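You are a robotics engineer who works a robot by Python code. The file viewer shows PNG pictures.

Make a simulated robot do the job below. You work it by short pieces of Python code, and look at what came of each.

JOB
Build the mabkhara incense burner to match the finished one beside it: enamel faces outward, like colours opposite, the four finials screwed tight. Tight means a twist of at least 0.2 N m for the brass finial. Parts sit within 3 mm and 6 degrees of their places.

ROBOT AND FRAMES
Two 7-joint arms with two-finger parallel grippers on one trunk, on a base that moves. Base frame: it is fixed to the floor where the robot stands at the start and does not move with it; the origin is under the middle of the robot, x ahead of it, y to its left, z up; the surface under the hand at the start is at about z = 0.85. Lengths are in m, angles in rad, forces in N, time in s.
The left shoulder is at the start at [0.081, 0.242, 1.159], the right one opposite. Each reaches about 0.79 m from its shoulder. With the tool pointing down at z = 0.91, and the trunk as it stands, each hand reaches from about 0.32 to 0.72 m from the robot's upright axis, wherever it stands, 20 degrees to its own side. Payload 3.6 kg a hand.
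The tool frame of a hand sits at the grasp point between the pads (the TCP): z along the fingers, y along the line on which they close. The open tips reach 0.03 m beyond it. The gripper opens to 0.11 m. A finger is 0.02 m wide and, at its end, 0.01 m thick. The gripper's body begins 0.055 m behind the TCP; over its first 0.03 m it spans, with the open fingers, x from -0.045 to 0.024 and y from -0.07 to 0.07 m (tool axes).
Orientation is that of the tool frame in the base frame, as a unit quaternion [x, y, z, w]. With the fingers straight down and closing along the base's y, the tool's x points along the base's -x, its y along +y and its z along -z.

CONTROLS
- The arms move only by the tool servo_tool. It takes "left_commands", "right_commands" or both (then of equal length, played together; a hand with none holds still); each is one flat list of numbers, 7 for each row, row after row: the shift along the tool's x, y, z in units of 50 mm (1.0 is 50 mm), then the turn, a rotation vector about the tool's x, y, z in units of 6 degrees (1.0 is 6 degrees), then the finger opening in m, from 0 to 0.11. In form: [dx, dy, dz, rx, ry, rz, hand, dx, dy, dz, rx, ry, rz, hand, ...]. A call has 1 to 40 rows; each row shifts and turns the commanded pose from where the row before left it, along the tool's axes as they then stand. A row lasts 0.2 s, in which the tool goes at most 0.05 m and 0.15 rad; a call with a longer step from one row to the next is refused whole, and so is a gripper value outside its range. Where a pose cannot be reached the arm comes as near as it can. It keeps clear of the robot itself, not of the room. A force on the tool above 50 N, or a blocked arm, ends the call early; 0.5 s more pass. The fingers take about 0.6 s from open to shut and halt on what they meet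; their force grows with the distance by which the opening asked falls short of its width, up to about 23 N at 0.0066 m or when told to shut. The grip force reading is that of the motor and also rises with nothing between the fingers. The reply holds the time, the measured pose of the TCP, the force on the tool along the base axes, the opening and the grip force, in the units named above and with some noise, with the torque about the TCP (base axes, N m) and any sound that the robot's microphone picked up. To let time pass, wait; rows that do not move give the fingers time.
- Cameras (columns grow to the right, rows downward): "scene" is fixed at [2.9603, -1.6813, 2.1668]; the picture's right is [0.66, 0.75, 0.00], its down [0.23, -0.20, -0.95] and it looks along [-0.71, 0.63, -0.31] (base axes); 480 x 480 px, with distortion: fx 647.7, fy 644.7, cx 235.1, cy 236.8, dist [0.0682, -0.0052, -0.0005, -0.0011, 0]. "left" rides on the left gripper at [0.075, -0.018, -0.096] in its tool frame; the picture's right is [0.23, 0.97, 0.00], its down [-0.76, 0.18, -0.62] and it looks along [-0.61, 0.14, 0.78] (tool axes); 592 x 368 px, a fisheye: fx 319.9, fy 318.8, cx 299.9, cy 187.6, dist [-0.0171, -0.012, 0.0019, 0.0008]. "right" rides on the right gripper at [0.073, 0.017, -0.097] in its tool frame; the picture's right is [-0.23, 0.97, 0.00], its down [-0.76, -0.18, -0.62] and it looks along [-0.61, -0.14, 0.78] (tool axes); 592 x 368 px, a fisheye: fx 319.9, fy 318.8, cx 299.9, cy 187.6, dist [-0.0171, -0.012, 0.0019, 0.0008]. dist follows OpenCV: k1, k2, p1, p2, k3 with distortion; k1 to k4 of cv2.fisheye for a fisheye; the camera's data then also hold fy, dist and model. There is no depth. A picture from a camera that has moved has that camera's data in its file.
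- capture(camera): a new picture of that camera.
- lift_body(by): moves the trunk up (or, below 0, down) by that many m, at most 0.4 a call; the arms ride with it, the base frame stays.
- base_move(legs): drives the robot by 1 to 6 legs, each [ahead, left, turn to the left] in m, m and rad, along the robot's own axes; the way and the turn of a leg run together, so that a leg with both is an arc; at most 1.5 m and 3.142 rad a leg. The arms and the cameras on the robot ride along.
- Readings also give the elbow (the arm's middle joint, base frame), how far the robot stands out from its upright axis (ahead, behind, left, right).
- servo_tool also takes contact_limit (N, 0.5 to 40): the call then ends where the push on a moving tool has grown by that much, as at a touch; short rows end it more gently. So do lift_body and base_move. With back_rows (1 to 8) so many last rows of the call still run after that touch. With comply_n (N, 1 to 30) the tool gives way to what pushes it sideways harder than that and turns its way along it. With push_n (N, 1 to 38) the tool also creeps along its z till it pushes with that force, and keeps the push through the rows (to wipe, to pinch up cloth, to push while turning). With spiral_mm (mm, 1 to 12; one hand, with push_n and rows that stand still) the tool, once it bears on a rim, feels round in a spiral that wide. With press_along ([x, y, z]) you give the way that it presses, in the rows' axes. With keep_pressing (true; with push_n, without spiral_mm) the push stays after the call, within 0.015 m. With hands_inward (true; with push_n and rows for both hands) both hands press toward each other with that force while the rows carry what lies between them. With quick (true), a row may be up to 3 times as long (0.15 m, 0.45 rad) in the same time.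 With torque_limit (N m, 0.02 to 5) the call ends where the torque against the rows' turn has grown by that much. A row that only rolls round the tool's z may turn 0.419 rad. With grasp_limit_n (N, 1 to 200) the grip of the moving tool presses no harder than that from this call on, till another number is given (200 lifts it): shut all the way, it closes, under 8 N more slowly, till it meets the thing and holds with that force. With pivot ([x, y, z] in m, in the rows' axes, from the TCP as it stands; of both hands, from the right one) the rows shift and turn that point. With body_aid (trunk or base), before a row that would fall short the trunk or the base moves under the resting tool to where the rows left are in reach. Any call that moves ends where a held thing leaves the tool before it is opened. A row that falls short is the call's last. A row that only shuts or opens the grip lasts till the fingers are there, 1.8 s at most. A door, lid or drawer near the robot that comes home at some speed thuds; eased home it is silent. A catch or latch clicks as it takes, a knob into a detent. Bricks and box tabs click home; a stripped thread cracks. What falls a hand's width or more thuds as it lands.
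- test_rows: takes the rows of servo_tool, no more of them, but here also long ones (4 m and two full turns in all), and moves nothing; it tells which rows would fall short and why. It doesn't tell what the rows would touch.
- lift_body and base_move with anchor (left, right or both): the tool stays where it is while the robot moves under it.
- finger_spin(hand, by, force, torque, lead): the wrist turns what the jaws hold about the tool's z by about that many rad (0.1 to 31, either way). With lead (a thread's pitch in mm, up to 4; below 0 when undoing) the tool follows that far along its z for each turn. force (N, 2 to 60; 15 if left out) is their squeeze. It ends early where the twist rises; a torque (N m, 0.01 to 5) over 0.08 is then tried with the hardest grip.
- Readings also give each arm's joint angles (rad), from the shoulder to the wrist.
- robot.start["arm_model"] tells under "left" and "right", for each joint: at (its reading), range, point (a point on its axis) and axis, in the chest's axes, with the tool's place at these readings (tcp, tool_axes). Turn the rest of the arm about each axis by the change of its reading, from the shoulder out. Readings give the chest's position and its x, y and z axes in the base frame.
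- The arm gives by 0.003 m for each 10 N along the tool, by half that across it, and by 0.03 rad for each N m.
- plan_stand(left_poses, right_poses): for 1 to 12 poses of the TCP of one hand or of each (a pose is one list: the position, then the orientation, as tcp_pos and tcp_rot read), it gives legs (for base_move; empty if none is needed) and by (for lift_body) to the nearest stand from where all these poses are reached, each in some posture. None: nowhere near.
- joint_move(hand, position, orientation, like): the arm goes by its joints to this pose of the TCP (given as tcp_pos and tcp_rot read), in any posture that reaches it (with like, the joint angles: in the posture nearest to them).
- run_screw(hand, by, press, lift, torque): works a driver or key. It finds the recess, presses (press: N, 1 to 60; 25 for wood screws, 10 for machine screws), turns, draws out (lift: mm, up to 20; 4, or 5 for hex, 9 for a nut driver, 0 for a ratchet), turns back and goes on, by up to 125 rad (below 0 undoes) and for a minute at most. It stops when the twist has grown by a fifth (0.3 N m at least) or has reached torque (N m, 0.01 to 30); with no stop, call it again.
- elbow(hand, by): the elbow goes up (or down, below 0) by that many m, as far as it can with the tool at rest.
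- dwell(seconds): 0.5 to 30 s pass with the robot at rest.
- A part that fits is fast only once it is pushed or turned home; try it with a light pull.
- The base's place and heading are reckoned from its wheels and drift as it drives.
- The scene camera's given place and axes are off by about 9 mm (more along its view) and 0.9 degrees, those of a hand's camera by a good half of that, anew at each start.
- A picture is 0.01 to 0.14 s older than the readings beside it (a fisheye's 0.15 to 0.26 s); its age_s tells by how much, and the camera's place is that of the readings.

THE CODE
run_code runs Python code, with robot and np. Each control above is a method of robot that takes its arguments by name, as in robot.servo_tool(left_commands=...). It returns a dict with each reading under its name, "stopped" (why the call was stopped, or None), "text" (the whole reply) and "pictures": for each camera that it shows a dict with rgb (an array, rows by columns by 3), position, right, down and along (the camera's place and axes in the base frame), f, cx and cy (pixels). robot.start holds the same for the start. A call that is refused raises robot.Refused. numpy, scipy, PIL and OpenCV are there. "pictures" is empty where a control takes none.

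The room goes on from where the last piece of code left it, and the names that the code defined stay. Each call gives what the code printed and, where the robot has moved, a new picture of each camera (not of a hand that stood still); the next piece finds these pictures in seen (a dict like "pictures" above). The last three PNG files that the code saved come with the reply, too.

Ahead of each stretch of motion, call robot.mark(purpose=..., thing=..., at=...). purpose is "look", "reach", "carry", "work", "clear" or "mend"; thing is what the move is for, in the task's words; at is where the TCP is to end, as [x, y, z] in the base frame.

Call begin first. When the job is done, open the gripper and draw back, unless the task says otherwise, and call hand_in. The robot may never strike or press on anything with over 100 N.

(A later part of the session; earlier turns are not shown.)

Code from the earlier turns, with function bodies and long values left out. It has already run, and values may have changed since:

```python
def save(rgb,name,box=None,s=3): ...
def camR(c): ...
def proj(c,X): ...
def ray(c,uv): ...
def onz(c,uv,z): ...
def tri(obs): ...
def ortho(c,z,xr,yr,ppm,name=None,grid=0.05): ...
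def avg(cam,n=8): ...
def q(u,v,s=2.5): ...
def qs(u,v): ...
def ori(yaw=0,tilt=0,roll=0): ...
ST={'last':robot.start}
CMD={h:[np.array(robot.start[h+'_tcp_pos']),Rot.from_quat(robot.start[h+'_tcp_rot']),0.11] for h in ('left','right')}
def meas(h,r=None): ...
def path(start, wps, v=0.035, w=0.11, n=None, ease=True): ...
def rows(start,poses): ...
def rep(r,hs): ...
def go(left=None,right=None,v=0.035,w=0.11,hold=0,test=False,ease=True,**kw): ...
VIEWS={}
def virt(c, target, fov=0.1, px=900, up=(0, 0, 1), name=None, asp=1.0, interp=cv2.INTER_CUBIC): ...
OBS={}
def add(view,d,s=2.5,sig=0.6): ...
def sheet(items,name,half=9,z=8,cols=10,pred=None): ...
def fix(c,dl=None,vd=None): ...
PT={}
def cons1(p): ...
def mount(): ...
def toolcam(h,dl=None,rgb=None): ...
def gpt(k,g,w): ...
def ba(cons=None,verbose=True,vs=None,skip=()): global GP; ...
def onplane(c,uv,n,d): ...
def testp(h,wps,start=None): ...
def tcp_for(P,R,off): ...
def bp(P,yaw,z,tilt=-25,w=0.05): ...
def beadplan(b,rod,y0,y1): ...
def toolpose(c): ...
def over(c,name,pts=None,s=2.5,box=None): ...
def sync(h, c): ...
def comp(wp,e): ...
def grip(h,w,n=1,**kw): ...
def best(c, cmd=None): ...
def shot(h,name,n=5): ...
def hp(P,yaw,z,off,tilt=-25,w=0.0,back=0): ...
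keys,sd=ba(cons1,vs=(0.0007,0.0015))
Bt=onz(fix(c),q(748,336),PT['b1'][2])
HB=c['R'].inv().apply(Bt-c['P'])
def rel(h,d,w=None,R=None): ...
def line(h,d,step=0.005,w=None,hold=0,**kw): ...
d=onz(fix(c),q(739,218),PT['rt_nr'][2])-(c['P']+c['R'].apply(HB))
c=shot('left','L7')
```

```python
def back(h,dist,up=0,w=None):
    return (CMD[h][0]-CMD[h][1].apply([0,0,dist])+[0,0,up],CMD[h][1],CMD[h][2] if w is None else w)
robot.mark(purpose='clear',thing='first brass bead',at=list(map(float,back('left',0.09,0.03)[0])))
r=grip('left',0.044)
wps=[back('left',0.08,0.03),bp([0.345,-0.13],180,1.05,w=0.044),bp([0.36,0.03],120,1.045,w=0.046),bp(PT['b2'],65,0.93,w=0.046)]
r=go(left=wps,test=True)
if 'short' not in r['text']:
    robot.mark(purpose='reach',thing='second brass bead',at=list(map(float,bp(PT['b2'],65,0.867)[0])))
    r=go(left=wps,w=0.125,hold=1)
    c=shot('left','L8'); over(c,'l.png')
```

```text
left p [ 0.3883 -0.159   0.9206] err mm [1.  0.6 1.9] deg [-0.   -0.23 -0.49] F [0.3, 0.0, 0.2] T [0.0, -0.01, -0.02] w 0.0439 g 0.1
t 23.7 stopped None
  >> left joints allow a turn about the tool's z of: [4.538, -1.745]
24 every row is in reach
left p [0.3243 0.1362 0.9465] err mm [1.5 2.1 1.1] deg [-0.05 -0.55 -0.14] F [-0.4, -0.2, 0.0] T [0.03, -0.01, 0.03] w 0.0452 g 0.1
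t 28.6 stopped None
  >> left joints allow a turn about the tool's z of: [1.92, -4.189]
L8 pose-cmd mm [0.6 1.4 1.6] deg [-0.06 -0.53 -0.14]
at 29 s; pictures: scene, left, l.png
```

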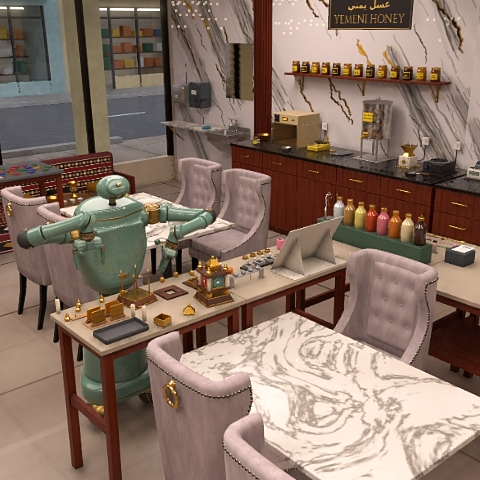

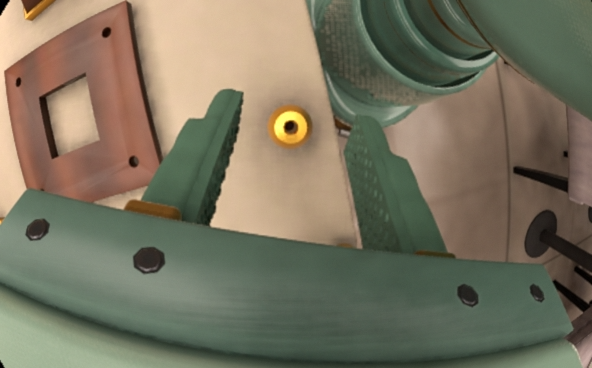

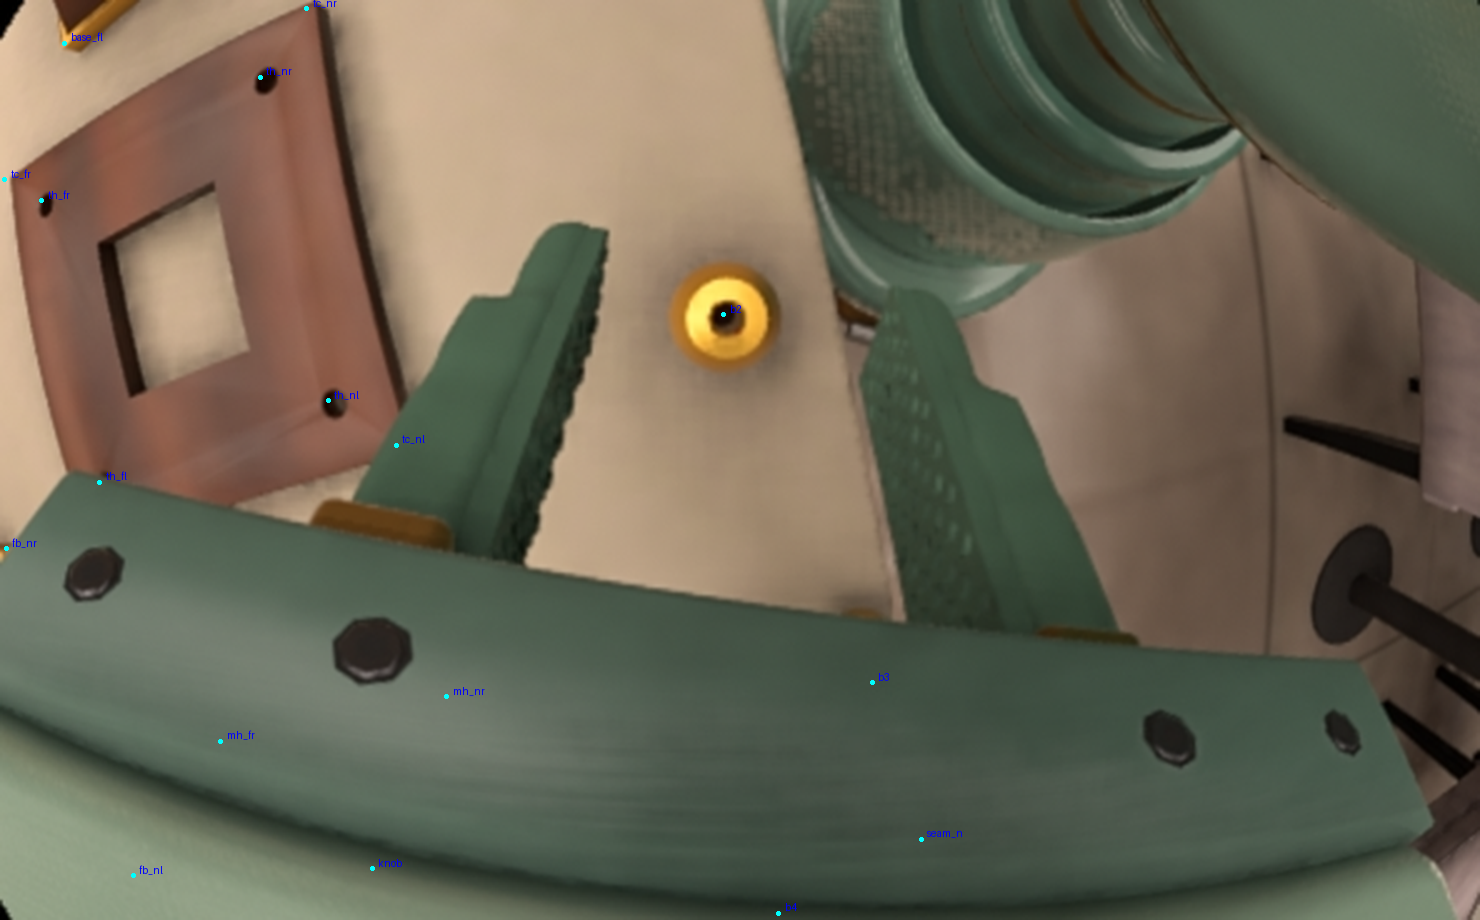

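```python
GO=np.array([0,0,0.0215])
def err(c): return (c['P']-c['cmd'][0],c['R']*c['cmd'][1].inv())
add('L8',dict(b2=(726,318),th_nr=(265,80),th_fr=(45,205),th_nl=(333,403)))
def pick_bead(v,uv,yaw,name):
    c=VIEWS[v]; B=onz(fix(c),q(*uv),0.877); print('B',B)
    robot.mark(purpose='reach',thing=name,at=list(map(float,bp(B,yaw,0.865)[0])))
    r=go(left=[comp(bp(B,yaw,0.865,w=0.042),err(c))],v=0.025)
    r=grip('left',0.0); return B
def carry_bead(B,y0,rod,y1,name,v,via=None):
    T=PT['rt_'+rod]; mid=(B+T)/2+[0.02,0,0] if via is None else np.array(via)
    wps=[rel('left',[0.004,0,0.05]),hp(mid,(y0+y1)/2,1.045,HB),hp(T,y1,1.058,HB,back=0.022)]
    r=go(left=wps,test=True)
    if 'short' in r['text']: return
    robot.mark(purpose='carry',thing=name,at=list(map(float,hp(T,y1,0.917,HB)[0])))
    r=go(left=wps,w=0.125,hold=1)
    c=shot('left',v); over(c,'l.png',{**{k:PT[k] for k in PT if k[:2] in('rt','rb','ba','bt','br','th')},'B':c['P']+c['R'].apply(HB)})
B=pick_bead('L8',(726,318),65,'second brass bead')
c=shot('left','L9'); over(c,'r.png',{'B':B})
if 0.022<ST['last']['left_gripper_width']<0.027: carry_bead(B,65,'nl',85,'second brass bead onto the near left rod','L10',via=[0.345,0.04,0])
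```

```text
B [0.3195 0.1285 0.877 ]
left p [0.325  0.1363 0.8846] err mm [2.3 1.  1.7] deg [ 0.22 -0.31 -0.31] F [-0.6, -0.2, 0.8] T [-0.01, 0.03, -0.02] w 0.0421 g 0.0
t 30.1 stopped None
  >> left joints allow a turn about the tool's z of: [1.92, -4.712]
left p [0.3257 0.1349 0.8847] err mm [ 3.  -0.4  1.8] deg [ 0.16 -0.22 -0.32] F [-0.8, -0.1, 1.4] T [-0.01, -0.01, -0.04] w 0.0249 g 22.7
t 31.2 stopped None
  >> left joints allow a turn about the tool's z of: [1.92, -4.712]
L9 pose-cmd mm [1.9 0.4 2.4] deg [ 0.19 -0.21 -0.28]
10 every row is in reach
left p [ 0.3853 -0.0383  1.0654] err mm [-0.4 -1.3  2.6] deg [ 0.06 -0.26 -0.26] F [0.5, -0.1, -0.4] T [0.0, -0.01, -0.02] w 0.0249 g 23.1
t 33.8 stopped None
  >> left joints allow a turn about the tool's z of: [2.443, -4.014]
L10 pose-cmd mm [-0.6 -0.6  1. ] deg [ 0.12 -0.27 -0.3 ]
at 34 s; pictures: scene, left, r.png, l.png
```

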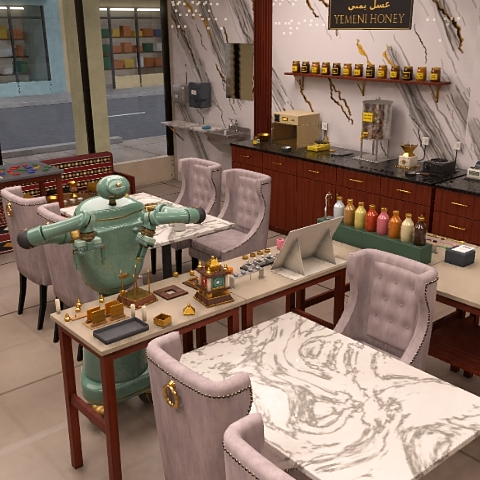

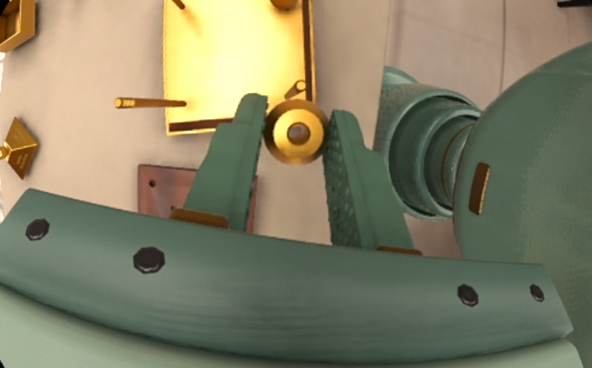

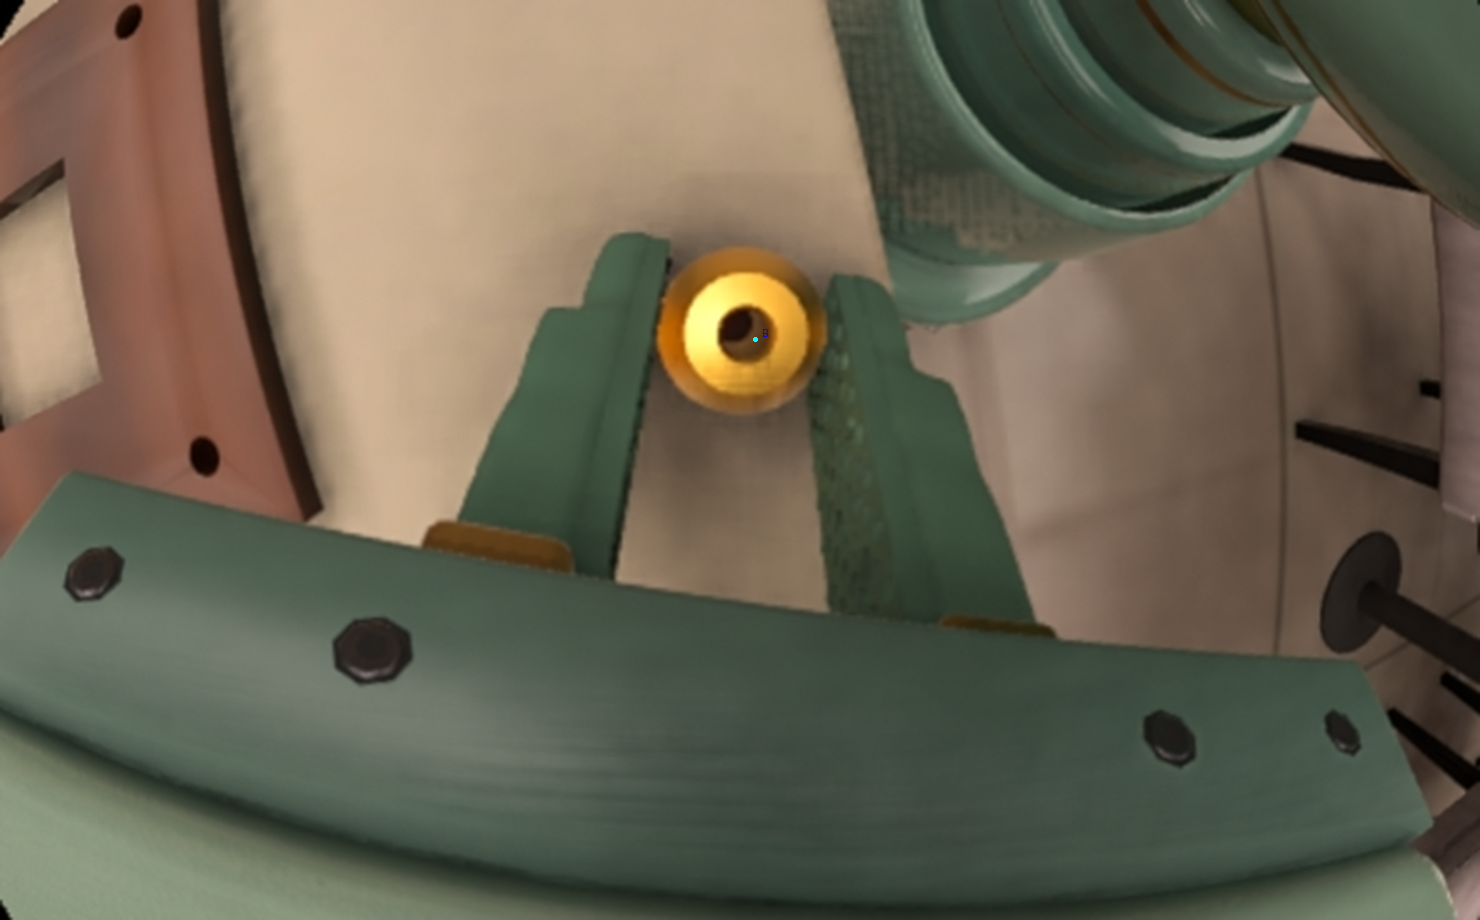

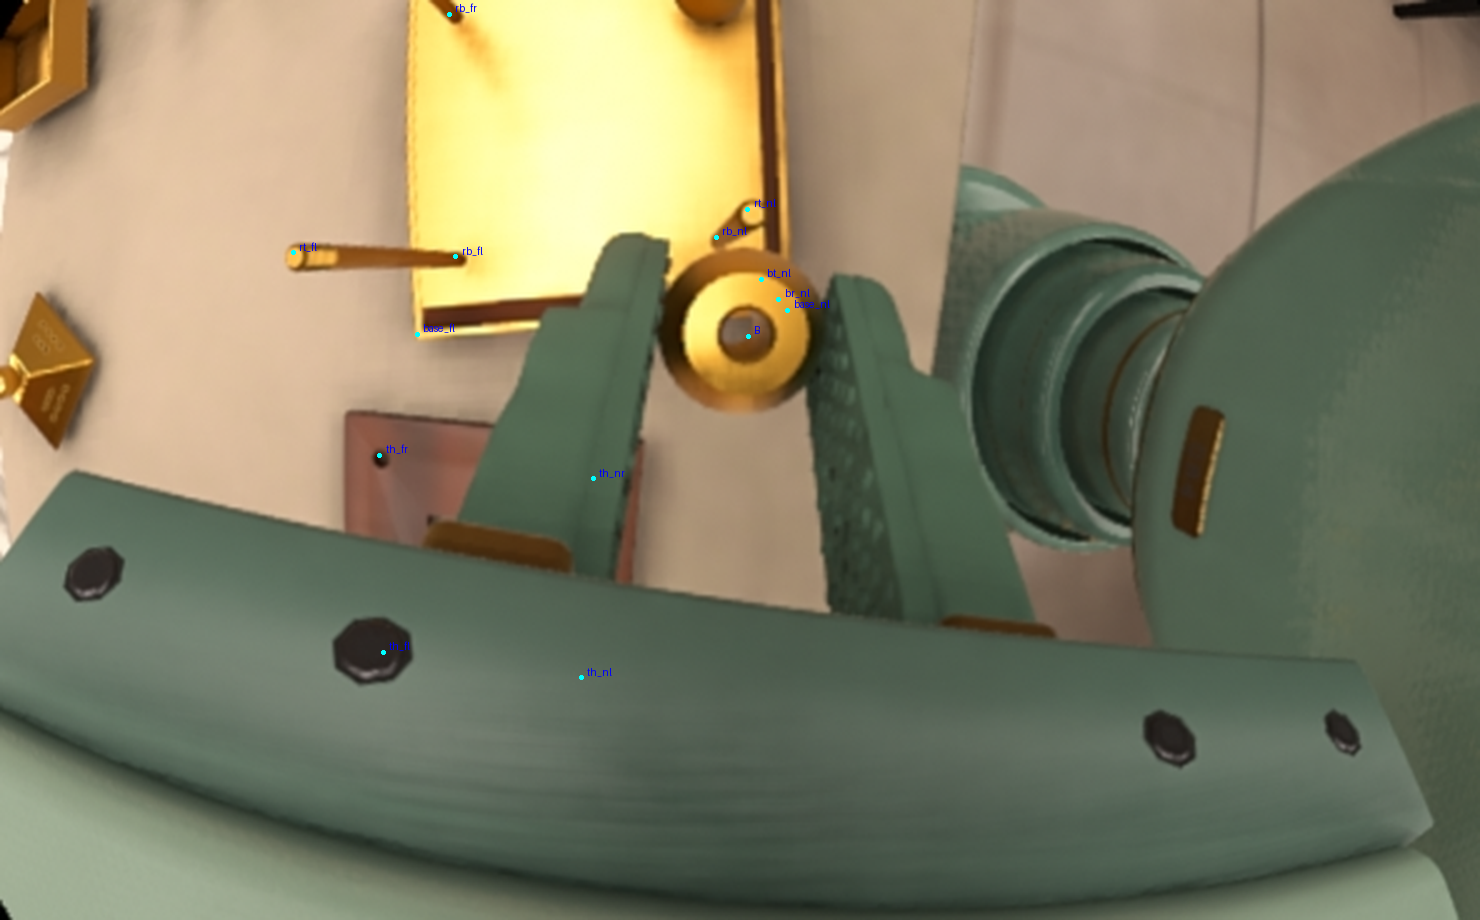

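```python
def seat_bead(vg,uvb,v,uvr,name):
    global HB
    c=VIEWS[vg]; HB=c['R'].inv().apply(onz(fix(c),q(*uvb),0.877)-c['P'])
    c=VIEWS[v]; Bn=c['P']+c['R'].apply(HB); T=onz(fix(c),q(*uvr),1.018); d=T-Bn; print('HB',HB,'rod',T,'d',d)
    robot.mark(purpose='carry',thing=name,at=list(map(float,c['P']+[d[0],d[1],0.917-Bn[2]])))
    r=go(left=[rel('left',[d[0],d[1],1.050-Bn[2]])],v=0.012)
    r=line('left',[0,0,0.9150-1.050],step=0.006,contact_limit=6,comply_n=2)
    p,R=meas('left'); z=(p+R.apply(HB))[2]; print('bead top z',z); return z
add('L10',dict(rt_nl=(753,213),rt_fl=(295,257),rb_fl=(458,259),th_fr=(381,459),rb_nl=(719,241),lid_c=(94,364)))
z=seat_bead('L9',(746.5,333.5),'L10',(753,213),'second brass bead onto the near left rod')
if z<0.921:
    robot.mark(purpose='clear',thing='second brass bead',at=list(map(float,back('left',0.09,0.03)[0])))
    r=grip('left',0.044)
    wps=[back('left',0.08,0.025),bp([0.36,0.08],70,1.0,w=0.046),bp(PT['b3'],45,0.93,w=0.046)]
    r=go(left=wps,test=True)
    if 'short' not in r['text']:
        robot.mark(purpose='reach',thing='third brass bead',at=list(map(float,bp(PT['b3'],45,0.865)[0])))
        r=go(left=wps,w=0.125,hold=1)
        c=shot('left','L11'); over(c,'l.png')
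```

```text
HB [ 0.005  -0.      0.0114] rod [ 0.382  -0.0675  1.018 ] d [-0.0023 -0.0206 -0.0375]
left p [ 0.3845 -0.0578  1.0578] err mm [ 1.1 -0.2  0.5] deg [ 0.14 -0.34 -0.24] F [0.2, -0.2, -0.5] T [-0.01, 0.02, -0.03] w 0.0249 g 22.9
t 34.9 stopped None
  >> left joints allow a turn about the tool's z of: [2.618, -4.014]
left p [ 0.3852 -0.0588  0.9251] err mm [ 1.8 -1.2  2.8] deg [-0.11 -0.11 -0.37] F [-1.2, 0.0, 1.7] T [0.02, 0.07, -0.02] w 0.0249 g 23.2
t 40.9 stopped stopped in row 23 (left hand): the force on the tool changed by as much as was asked; the commanded pose now lies on the row's line, as far along as the tool got
  >> left joints allow a turn about the tool's z of: [2.793, -4.014] | stopped in row 23 (left hand): the force on the tool changed by as much as was asked; the commanded pose now lies on the row's line, as far along as the tool got
bead top z 0.9168614527506632
left p [ 0.3846 -0.0584  0.9251] err mm [-0.6  0.4  0. ] deg [-0.12 -0.12 -0.45] F [-0.5, 0.3, 0.1] T [0.02, -0.04, -0.02] w 0.0438 g 0.1
t 41.7 stopped None
  >> left joints allow a turn about the tool's z of: [2.793, -4.014]
13 every row is in reach
left p [0.3135 0.2345 0.9476] err mm [ 1.2  1.3 -1.9] deg [-0.34 -0.28 -0.23] F [-0.6, 0.3, -0.6] T [0.0, 0.0, -0.02] w 0.0454 g 0.1
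t 44.9 stopped None
  >> left joints allow a turn about the tool's z of: [1.047, -4.887]
L11 pose-cmd mm [ 0.8  1.8 -2.6] deg [-0.3  -0.28 -0.25]
at 45 s; pictures: scene, left, l.png
```

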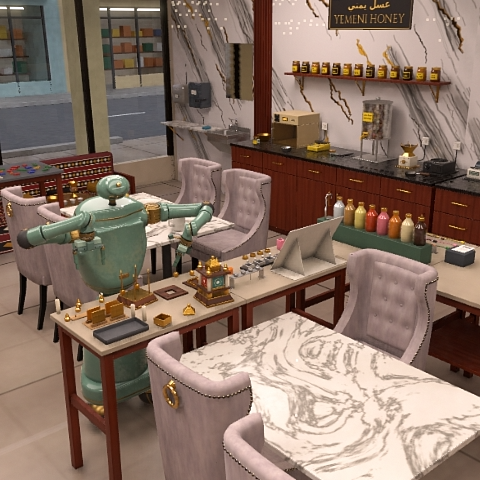

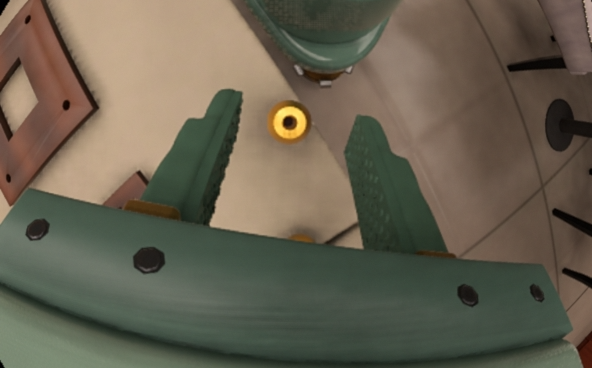

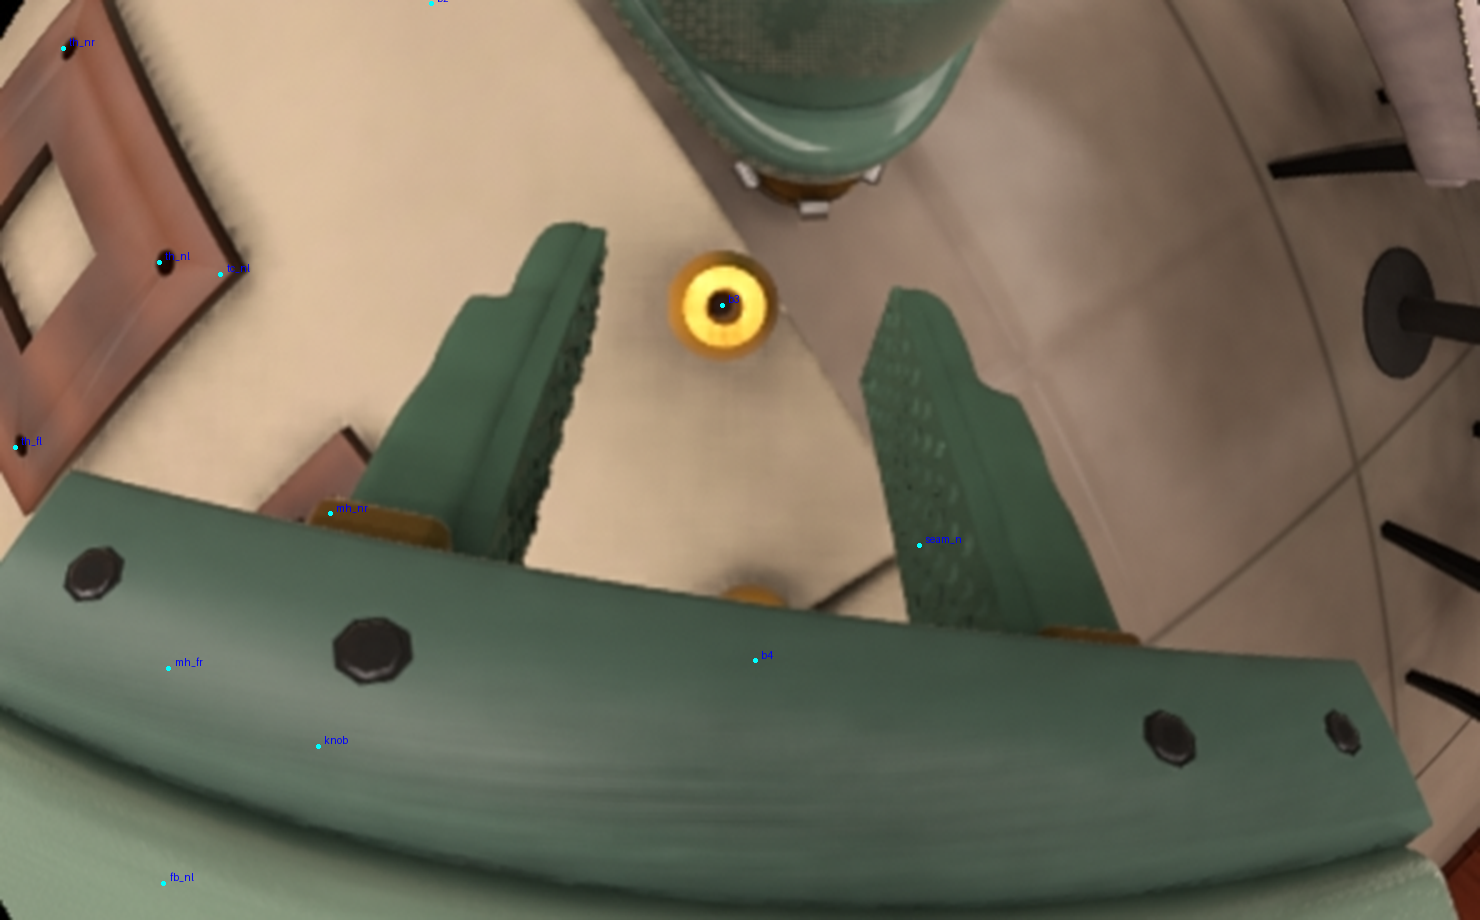

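```python
def rebase(c):
    CMD[c['hand']][0]=c['P'].copy(); c['cmd']=list(CMD[c['hand']])
rebase(VIEWS['L11'])
add('L11',dict(b3=(724.5,306),th_nr=(69,48),th_nl=(165,262),th_fl=(20,445)))
B=pick_bead('L11',(724.5,306),45,'third brass bead')
c=shot('left','L12'); over(c,'r.png',{'B':B})
if 0.022<ST['last']['left_gripper_width']<0.027: carry_bead(B,45,'fl',55,'third brass bead onto the far left rod','L13',via=[0.40,0.10,0])
```

```text
B [0.3055 0.2272 0.877 ]
left p [0.3125 0.2333 0.8853] err mm [ 0.6 -0.4  0.8] deg [-0.35 -0.08 -0.6 ] F [-0.2, -0.2, -0.4] T [-0.02, 0.01, -0.02] w 0.0425 g 0.1
t 46.1 stopped None
  >> left joints allow a turn about the tool's z of: [1.222, -4.887]
left p [0.3132 0.2325 0.8863] err mm [ 1.3 -1.2  1.8] deg [-0.05 -0.44 -0.49] F [-0.2, -0.2, 0.6] T [0.03, 0.0, 0.02] w 0.0249 g 22.9
t 47.1 stopped None
  >> left joints allow a turn about the tool's z of: [1.222, -4.887]
L12 pose-cmd mm [ 0.4 -0.9  1.8] deg [ 0.03 -0.41 -0.53]
13 every row is in reach
left p [ 0.4912 -0.031   1.0667] err mm [-1.3 -1.3  0.4] deg [-0.19 -0.15 -0.56] F [-0.3, 0.2, -0.5] T [-0.03, 0.03, 0.01] w 0.0249 g 23.5
t 50.4 stopped None
  >> left joints allow a turn about the tool's z of: [1.396, -4.538]
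L13 pose-cmd mm [-2.2 -1.1  0.1] deg [-0.13 -0.17 -0.6 ]
at 50 s; pictures: scene, left, r.png, l.png
```

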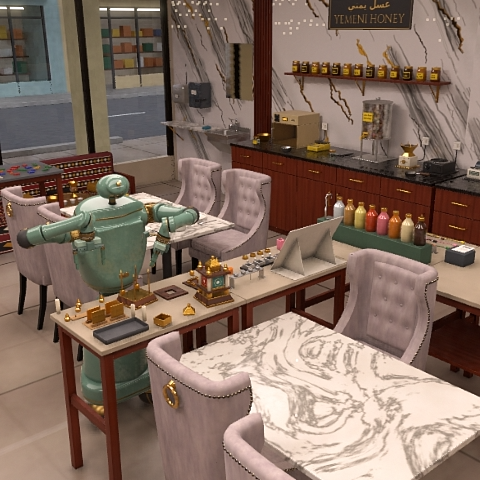

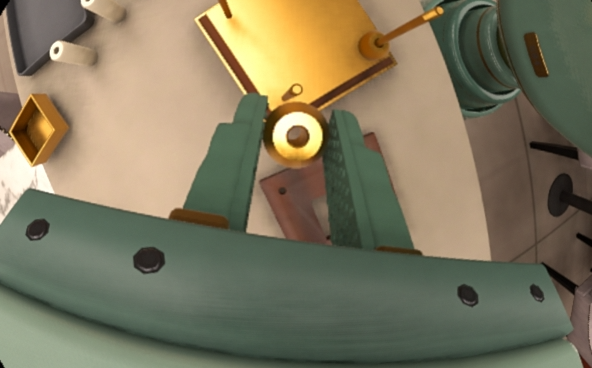

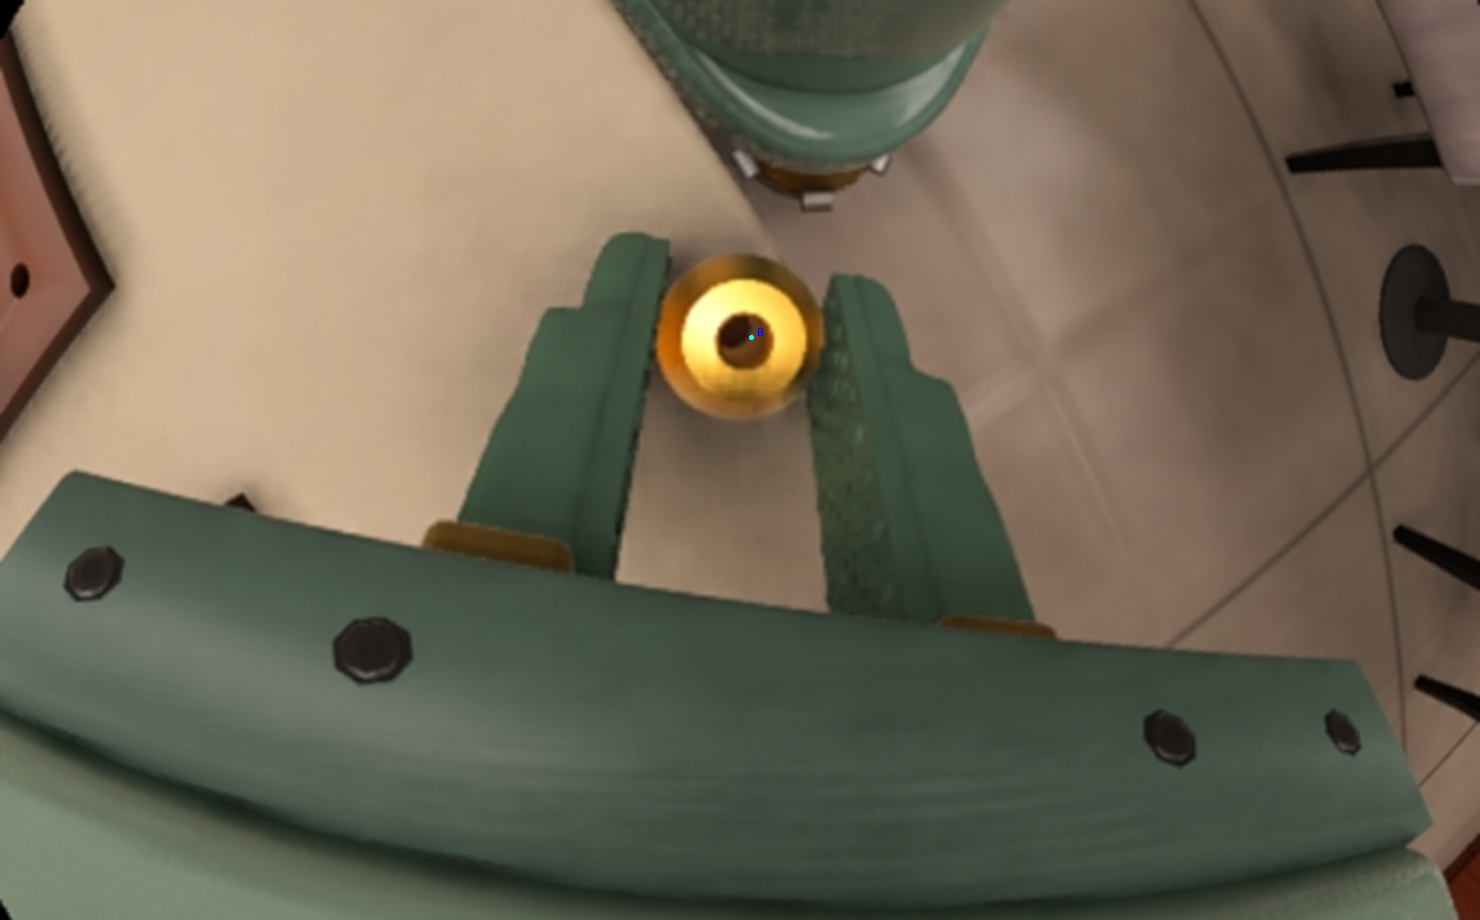

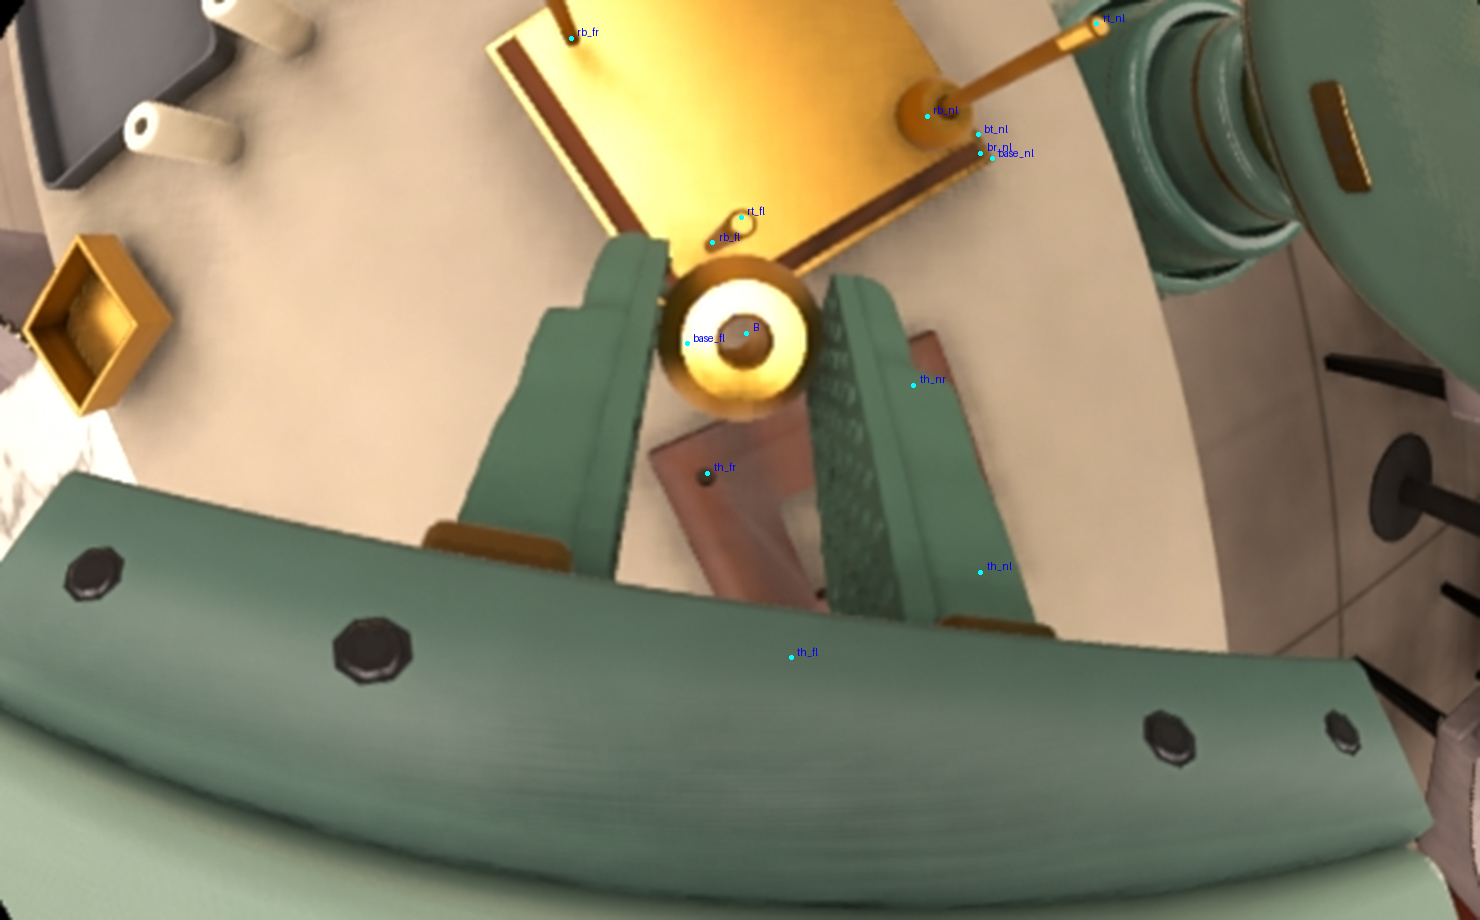

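```python
add('L13',dict(rt_fl=(742,223),rb_fl=(712,245),rb_fr=(572,39),rt_nl=(1099,25),th_fr=(706,477),col3=(141,126)))
add('L1',dict(col3=(83,117),col2=(26,55)))
z=seat_bead('L12',(744.5,341),'L13',(742,223),'third brass bead onto the far left rod')
if z<0.921:
    robot.mark(purpose='clear',thing='third brass bead',at=list(map(float,back('left',0.09,0.03)[0])))
    r=grip('left',0.044)
    wps=[back('left',0.08,0.025),bp([0.44,0.12],42,1.01,w=0.046),bp(PT['b4'],28,0.93,w=0.046)]
    r=go(left=wps,test=True)
    if 'short' not in r['text']:
        robot.mark(purpose='reach',thing='fourth brass bead',at=list(map(float,bp(PT['b4'],28,0.865)[0])))
        r=go(left=wps,w=0.125,hold=1)
        c=shot('left','L14'); over(c,'l.png'); rebase(c)
```

```text
HB [ 0.0035 -0.      0.0118] rod [ 0.4748 -0.0542  1.018 ] d [-0.0107 -0.0168 -0.0392]
left p [ 0.4797 -0.0486  1.0606] err mm [-2.1 -2.1  1.5] deg [ 0.02 -0.07 -0.65] F [-0.4, 0.7, -1.1] T [0.03, -0.04, -0.03] w 0.0249 g 23.2
t 51.2 stopped None
  >> left joints allow a turn about the tool's z of: [1.396, -4.538]
left p [ 0.4799 -0.0492  1.0383] err mm [ -1.9  -2.7 114.2] deg [ 0.12 -0.02 -0.68] F [-1.0, 1.0, -2.2] T [0.03, 0.03, 0.0] w 0.0249 g 23.2
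t 52.9 stopped stopped in row 6 (left hand): the force on the tool changed by as much as was asked; the commanded pose now lies on the row's line, as far along as the tool got
  >> left joints allow a turn about the tool's z of: [1.396, -4.538] | stopped in row 6 (left hand): the force on the tool changed by as much as was asked; the commanded pose now lies on the row's line, as far along as the tool got
bead top z 1.0290872678934961
at 53 s; pictures: scene, left
```

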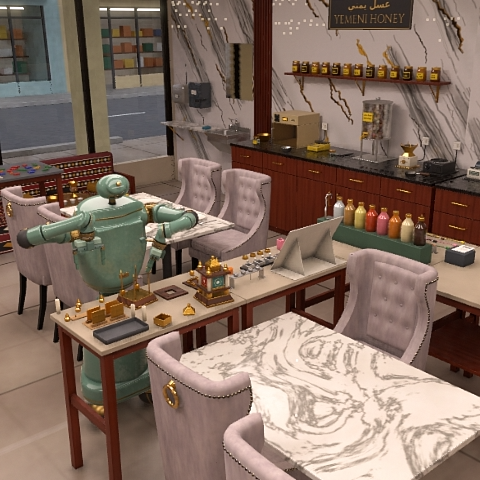

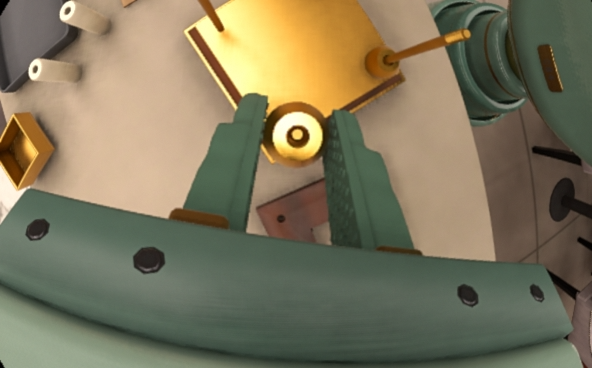

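```python
def finish_bead(h='left'):
    p,R=meas(h); z=(p+R.apply(HB))[2]
    r=line(h,[0,0,0.9150-z],step=0.006,contact_limit=6,comply_n=2)
    p,R=meas(h); z=(p+R.apply(HB))[2]; print('bead top z',z); return z
z=finish_bead()
if z<0.921:
    robot.mark(purpose='clear',thing='third brass bead',at=list(map(float,back('left',0.09,0.03)[0])))
    r=grip('left',0.044)
    wps=[back('left',0.08,0.025),bp([0.44,0.12],42,1.01,w=0.046),bp(PT['b4'],28,0.93,w=0.046)]
    r=go(left=wps,test=True)
    if 'short' not in r['text']:
        robot.mark(purpose='reach',thing='fourth brass bead',at=list(map(float,bp(PT['b4'],28,0.865)[0])))
        r=go(left=wps,w=0.125,hold=1)
        c=shot('left','L14'); over(c,'l.png'); rebase(c)
```

```text
left p [ 0.48   -0.0497  0.9257] err mm [ 0.1 -0.5  1.5] deg [-0.07 -0.09 -0.48] F [-1.5, 1.4, 4.0] T [0.02, 0.08, 0.0] w 0.0249 g 22.8
t 57.9 stopped None
  >> left joints allow a turn about the tool's z of: [1.396, -4.887]
bead top z 0.9165033248706173
left p [ 0.4805 -0.0496  0.9241] err mm [ 0.6 -0.4 -0.1] deg [-0.04  0.05 -0.61] F [0.3, 0.1, -0.7] T [0.01, -0.02, -0.02] w 0.044 g 0.1
t 59.3 stopped None
  >> left joints allow a turn about the tool's z of: [1.396, -4.887]
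15 every row is in reach
left p [0.3607 0.3089 0.9476] err mm [ 4.6  2.  -1.9] deg [-0.03 -0.14 -0.48] F [-0.5, 0.1, 0.2] T [-0.01, 0.0, -0.05] w 0.046 g 0.1
t 62.9 stopped None
  >> left joints allow a turn about the tool's z of: [0.524, -5.585]
L14 pose-cmd mm [ 4.4  2.  -2.2] deg [-0.05 -0.17 -0.44]
at 63 s; pictures: scene, left, l.png
```

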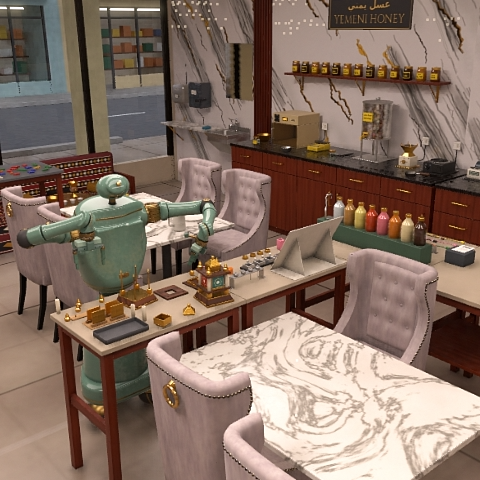

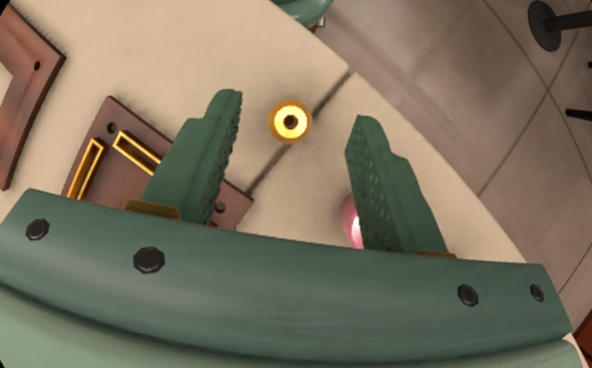

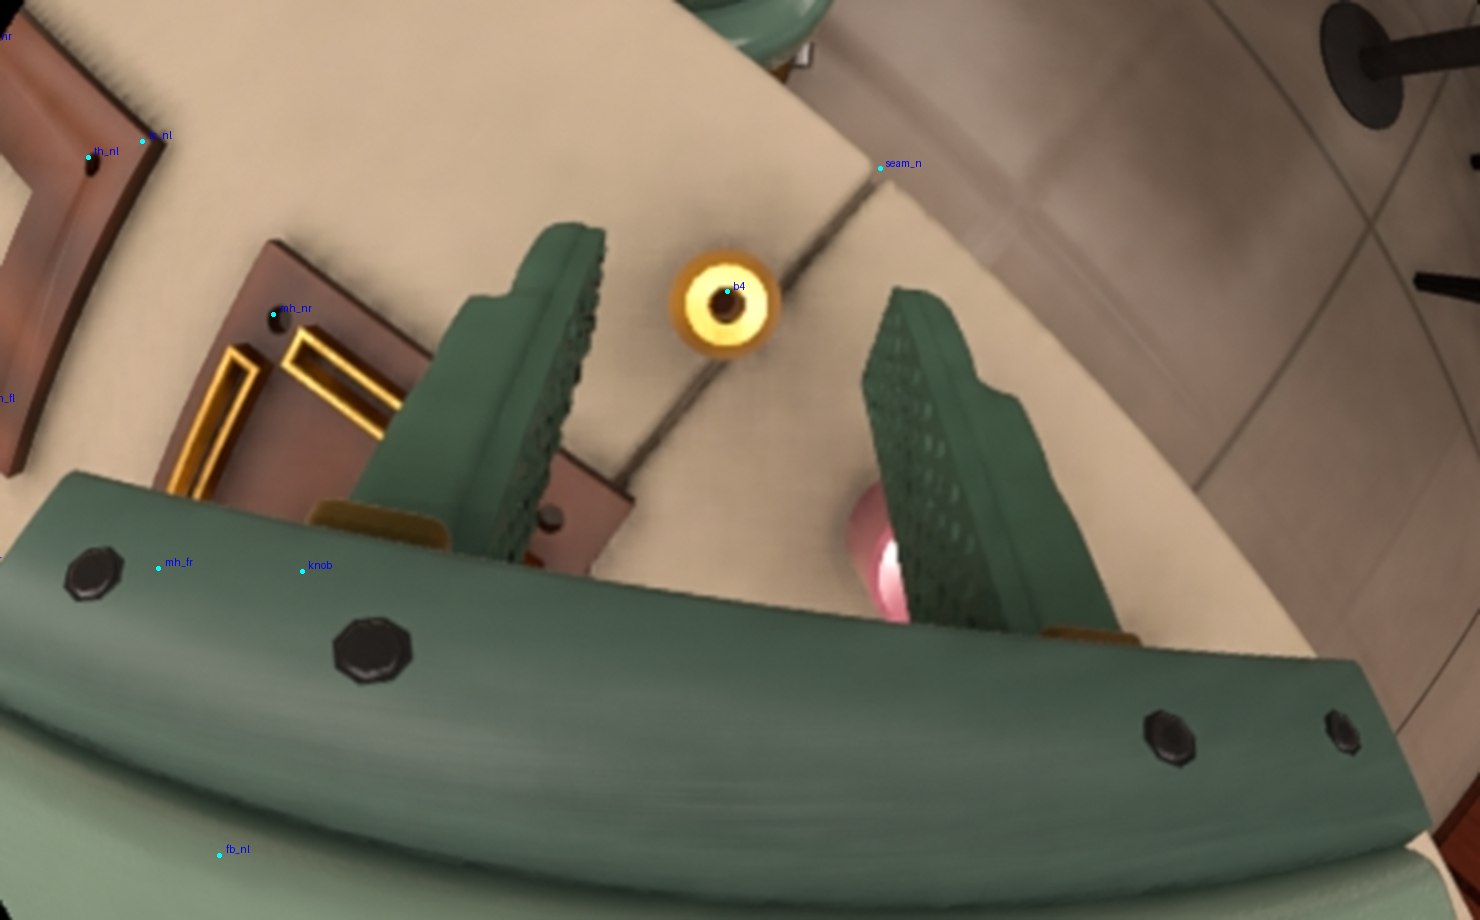

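```python
add('L14',dict(b4=(726.5,304),th_nl=(92,163),mh_nr=(278,319),mh_nl=(550,518),seam_n=(882,173)))
B=pick_bead('L14',(726.5,304),28,'fourth brass bead')
c=shot('left','L15'); over(c,'r.png',{'B':B})
if 0.022<ST['last']['left_gripper_width']<0.027: carry_bead(B,28,'fr',34,'fourth brass bead onto the far right rod','L16',via=[0.44,0.10,0])
```

```text
B [0.3504 0.3042 0.877 ]
left p [0.3588 0.3073 0.8861] err mm [ 0.4 -1.2  1.6] deg [-0.11 -0.09 -0.81] F [-0.5, -0.6, -0.2] T [0.0, -0.01, 0.05] w 0.0429 g 0.0
t 64.0 stopped None
  >> left joints allow a turn about the tool's z of: [0.524, -5.411]
left p [0.3594 0.3069 0.8851] err mm [ 1.  -1.6  0.6] deg [-0.08 -0.08 -0.71] F [-0.6, -0.9, 0.5] T [0.0, 0.02, -0.01] w 0.0245 g 22.5
t 64.6 stopped None
  >> left joints allow a turn about the tool's z of: [0.524, -5.411]
L15 pose-cmd mm [-0.2 -1.2  0.9] deg [-0.1  -0.15 -0.78]
17 every row is in reach
left p [ 0.5107 -0.1319  1.0695] err mm [-4.4 -2.3  2.3] deg [ 0.16 -0.13 -0.71] F [-0.4, -0.3, -0.4] T [-0.01, 0.03, -0.02] w 0.0245 g 23.4
t 68.6 stopped None
  >> left joints allow a turn about the tool's z of: [0.524, -5.411]
L16 pose-cmd mm [-4.8 -1.7  1.9] deg [ 0.18 -0.15 -0.7 ]
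at 69 s; pictures: scene, left, r.png, l.png
```

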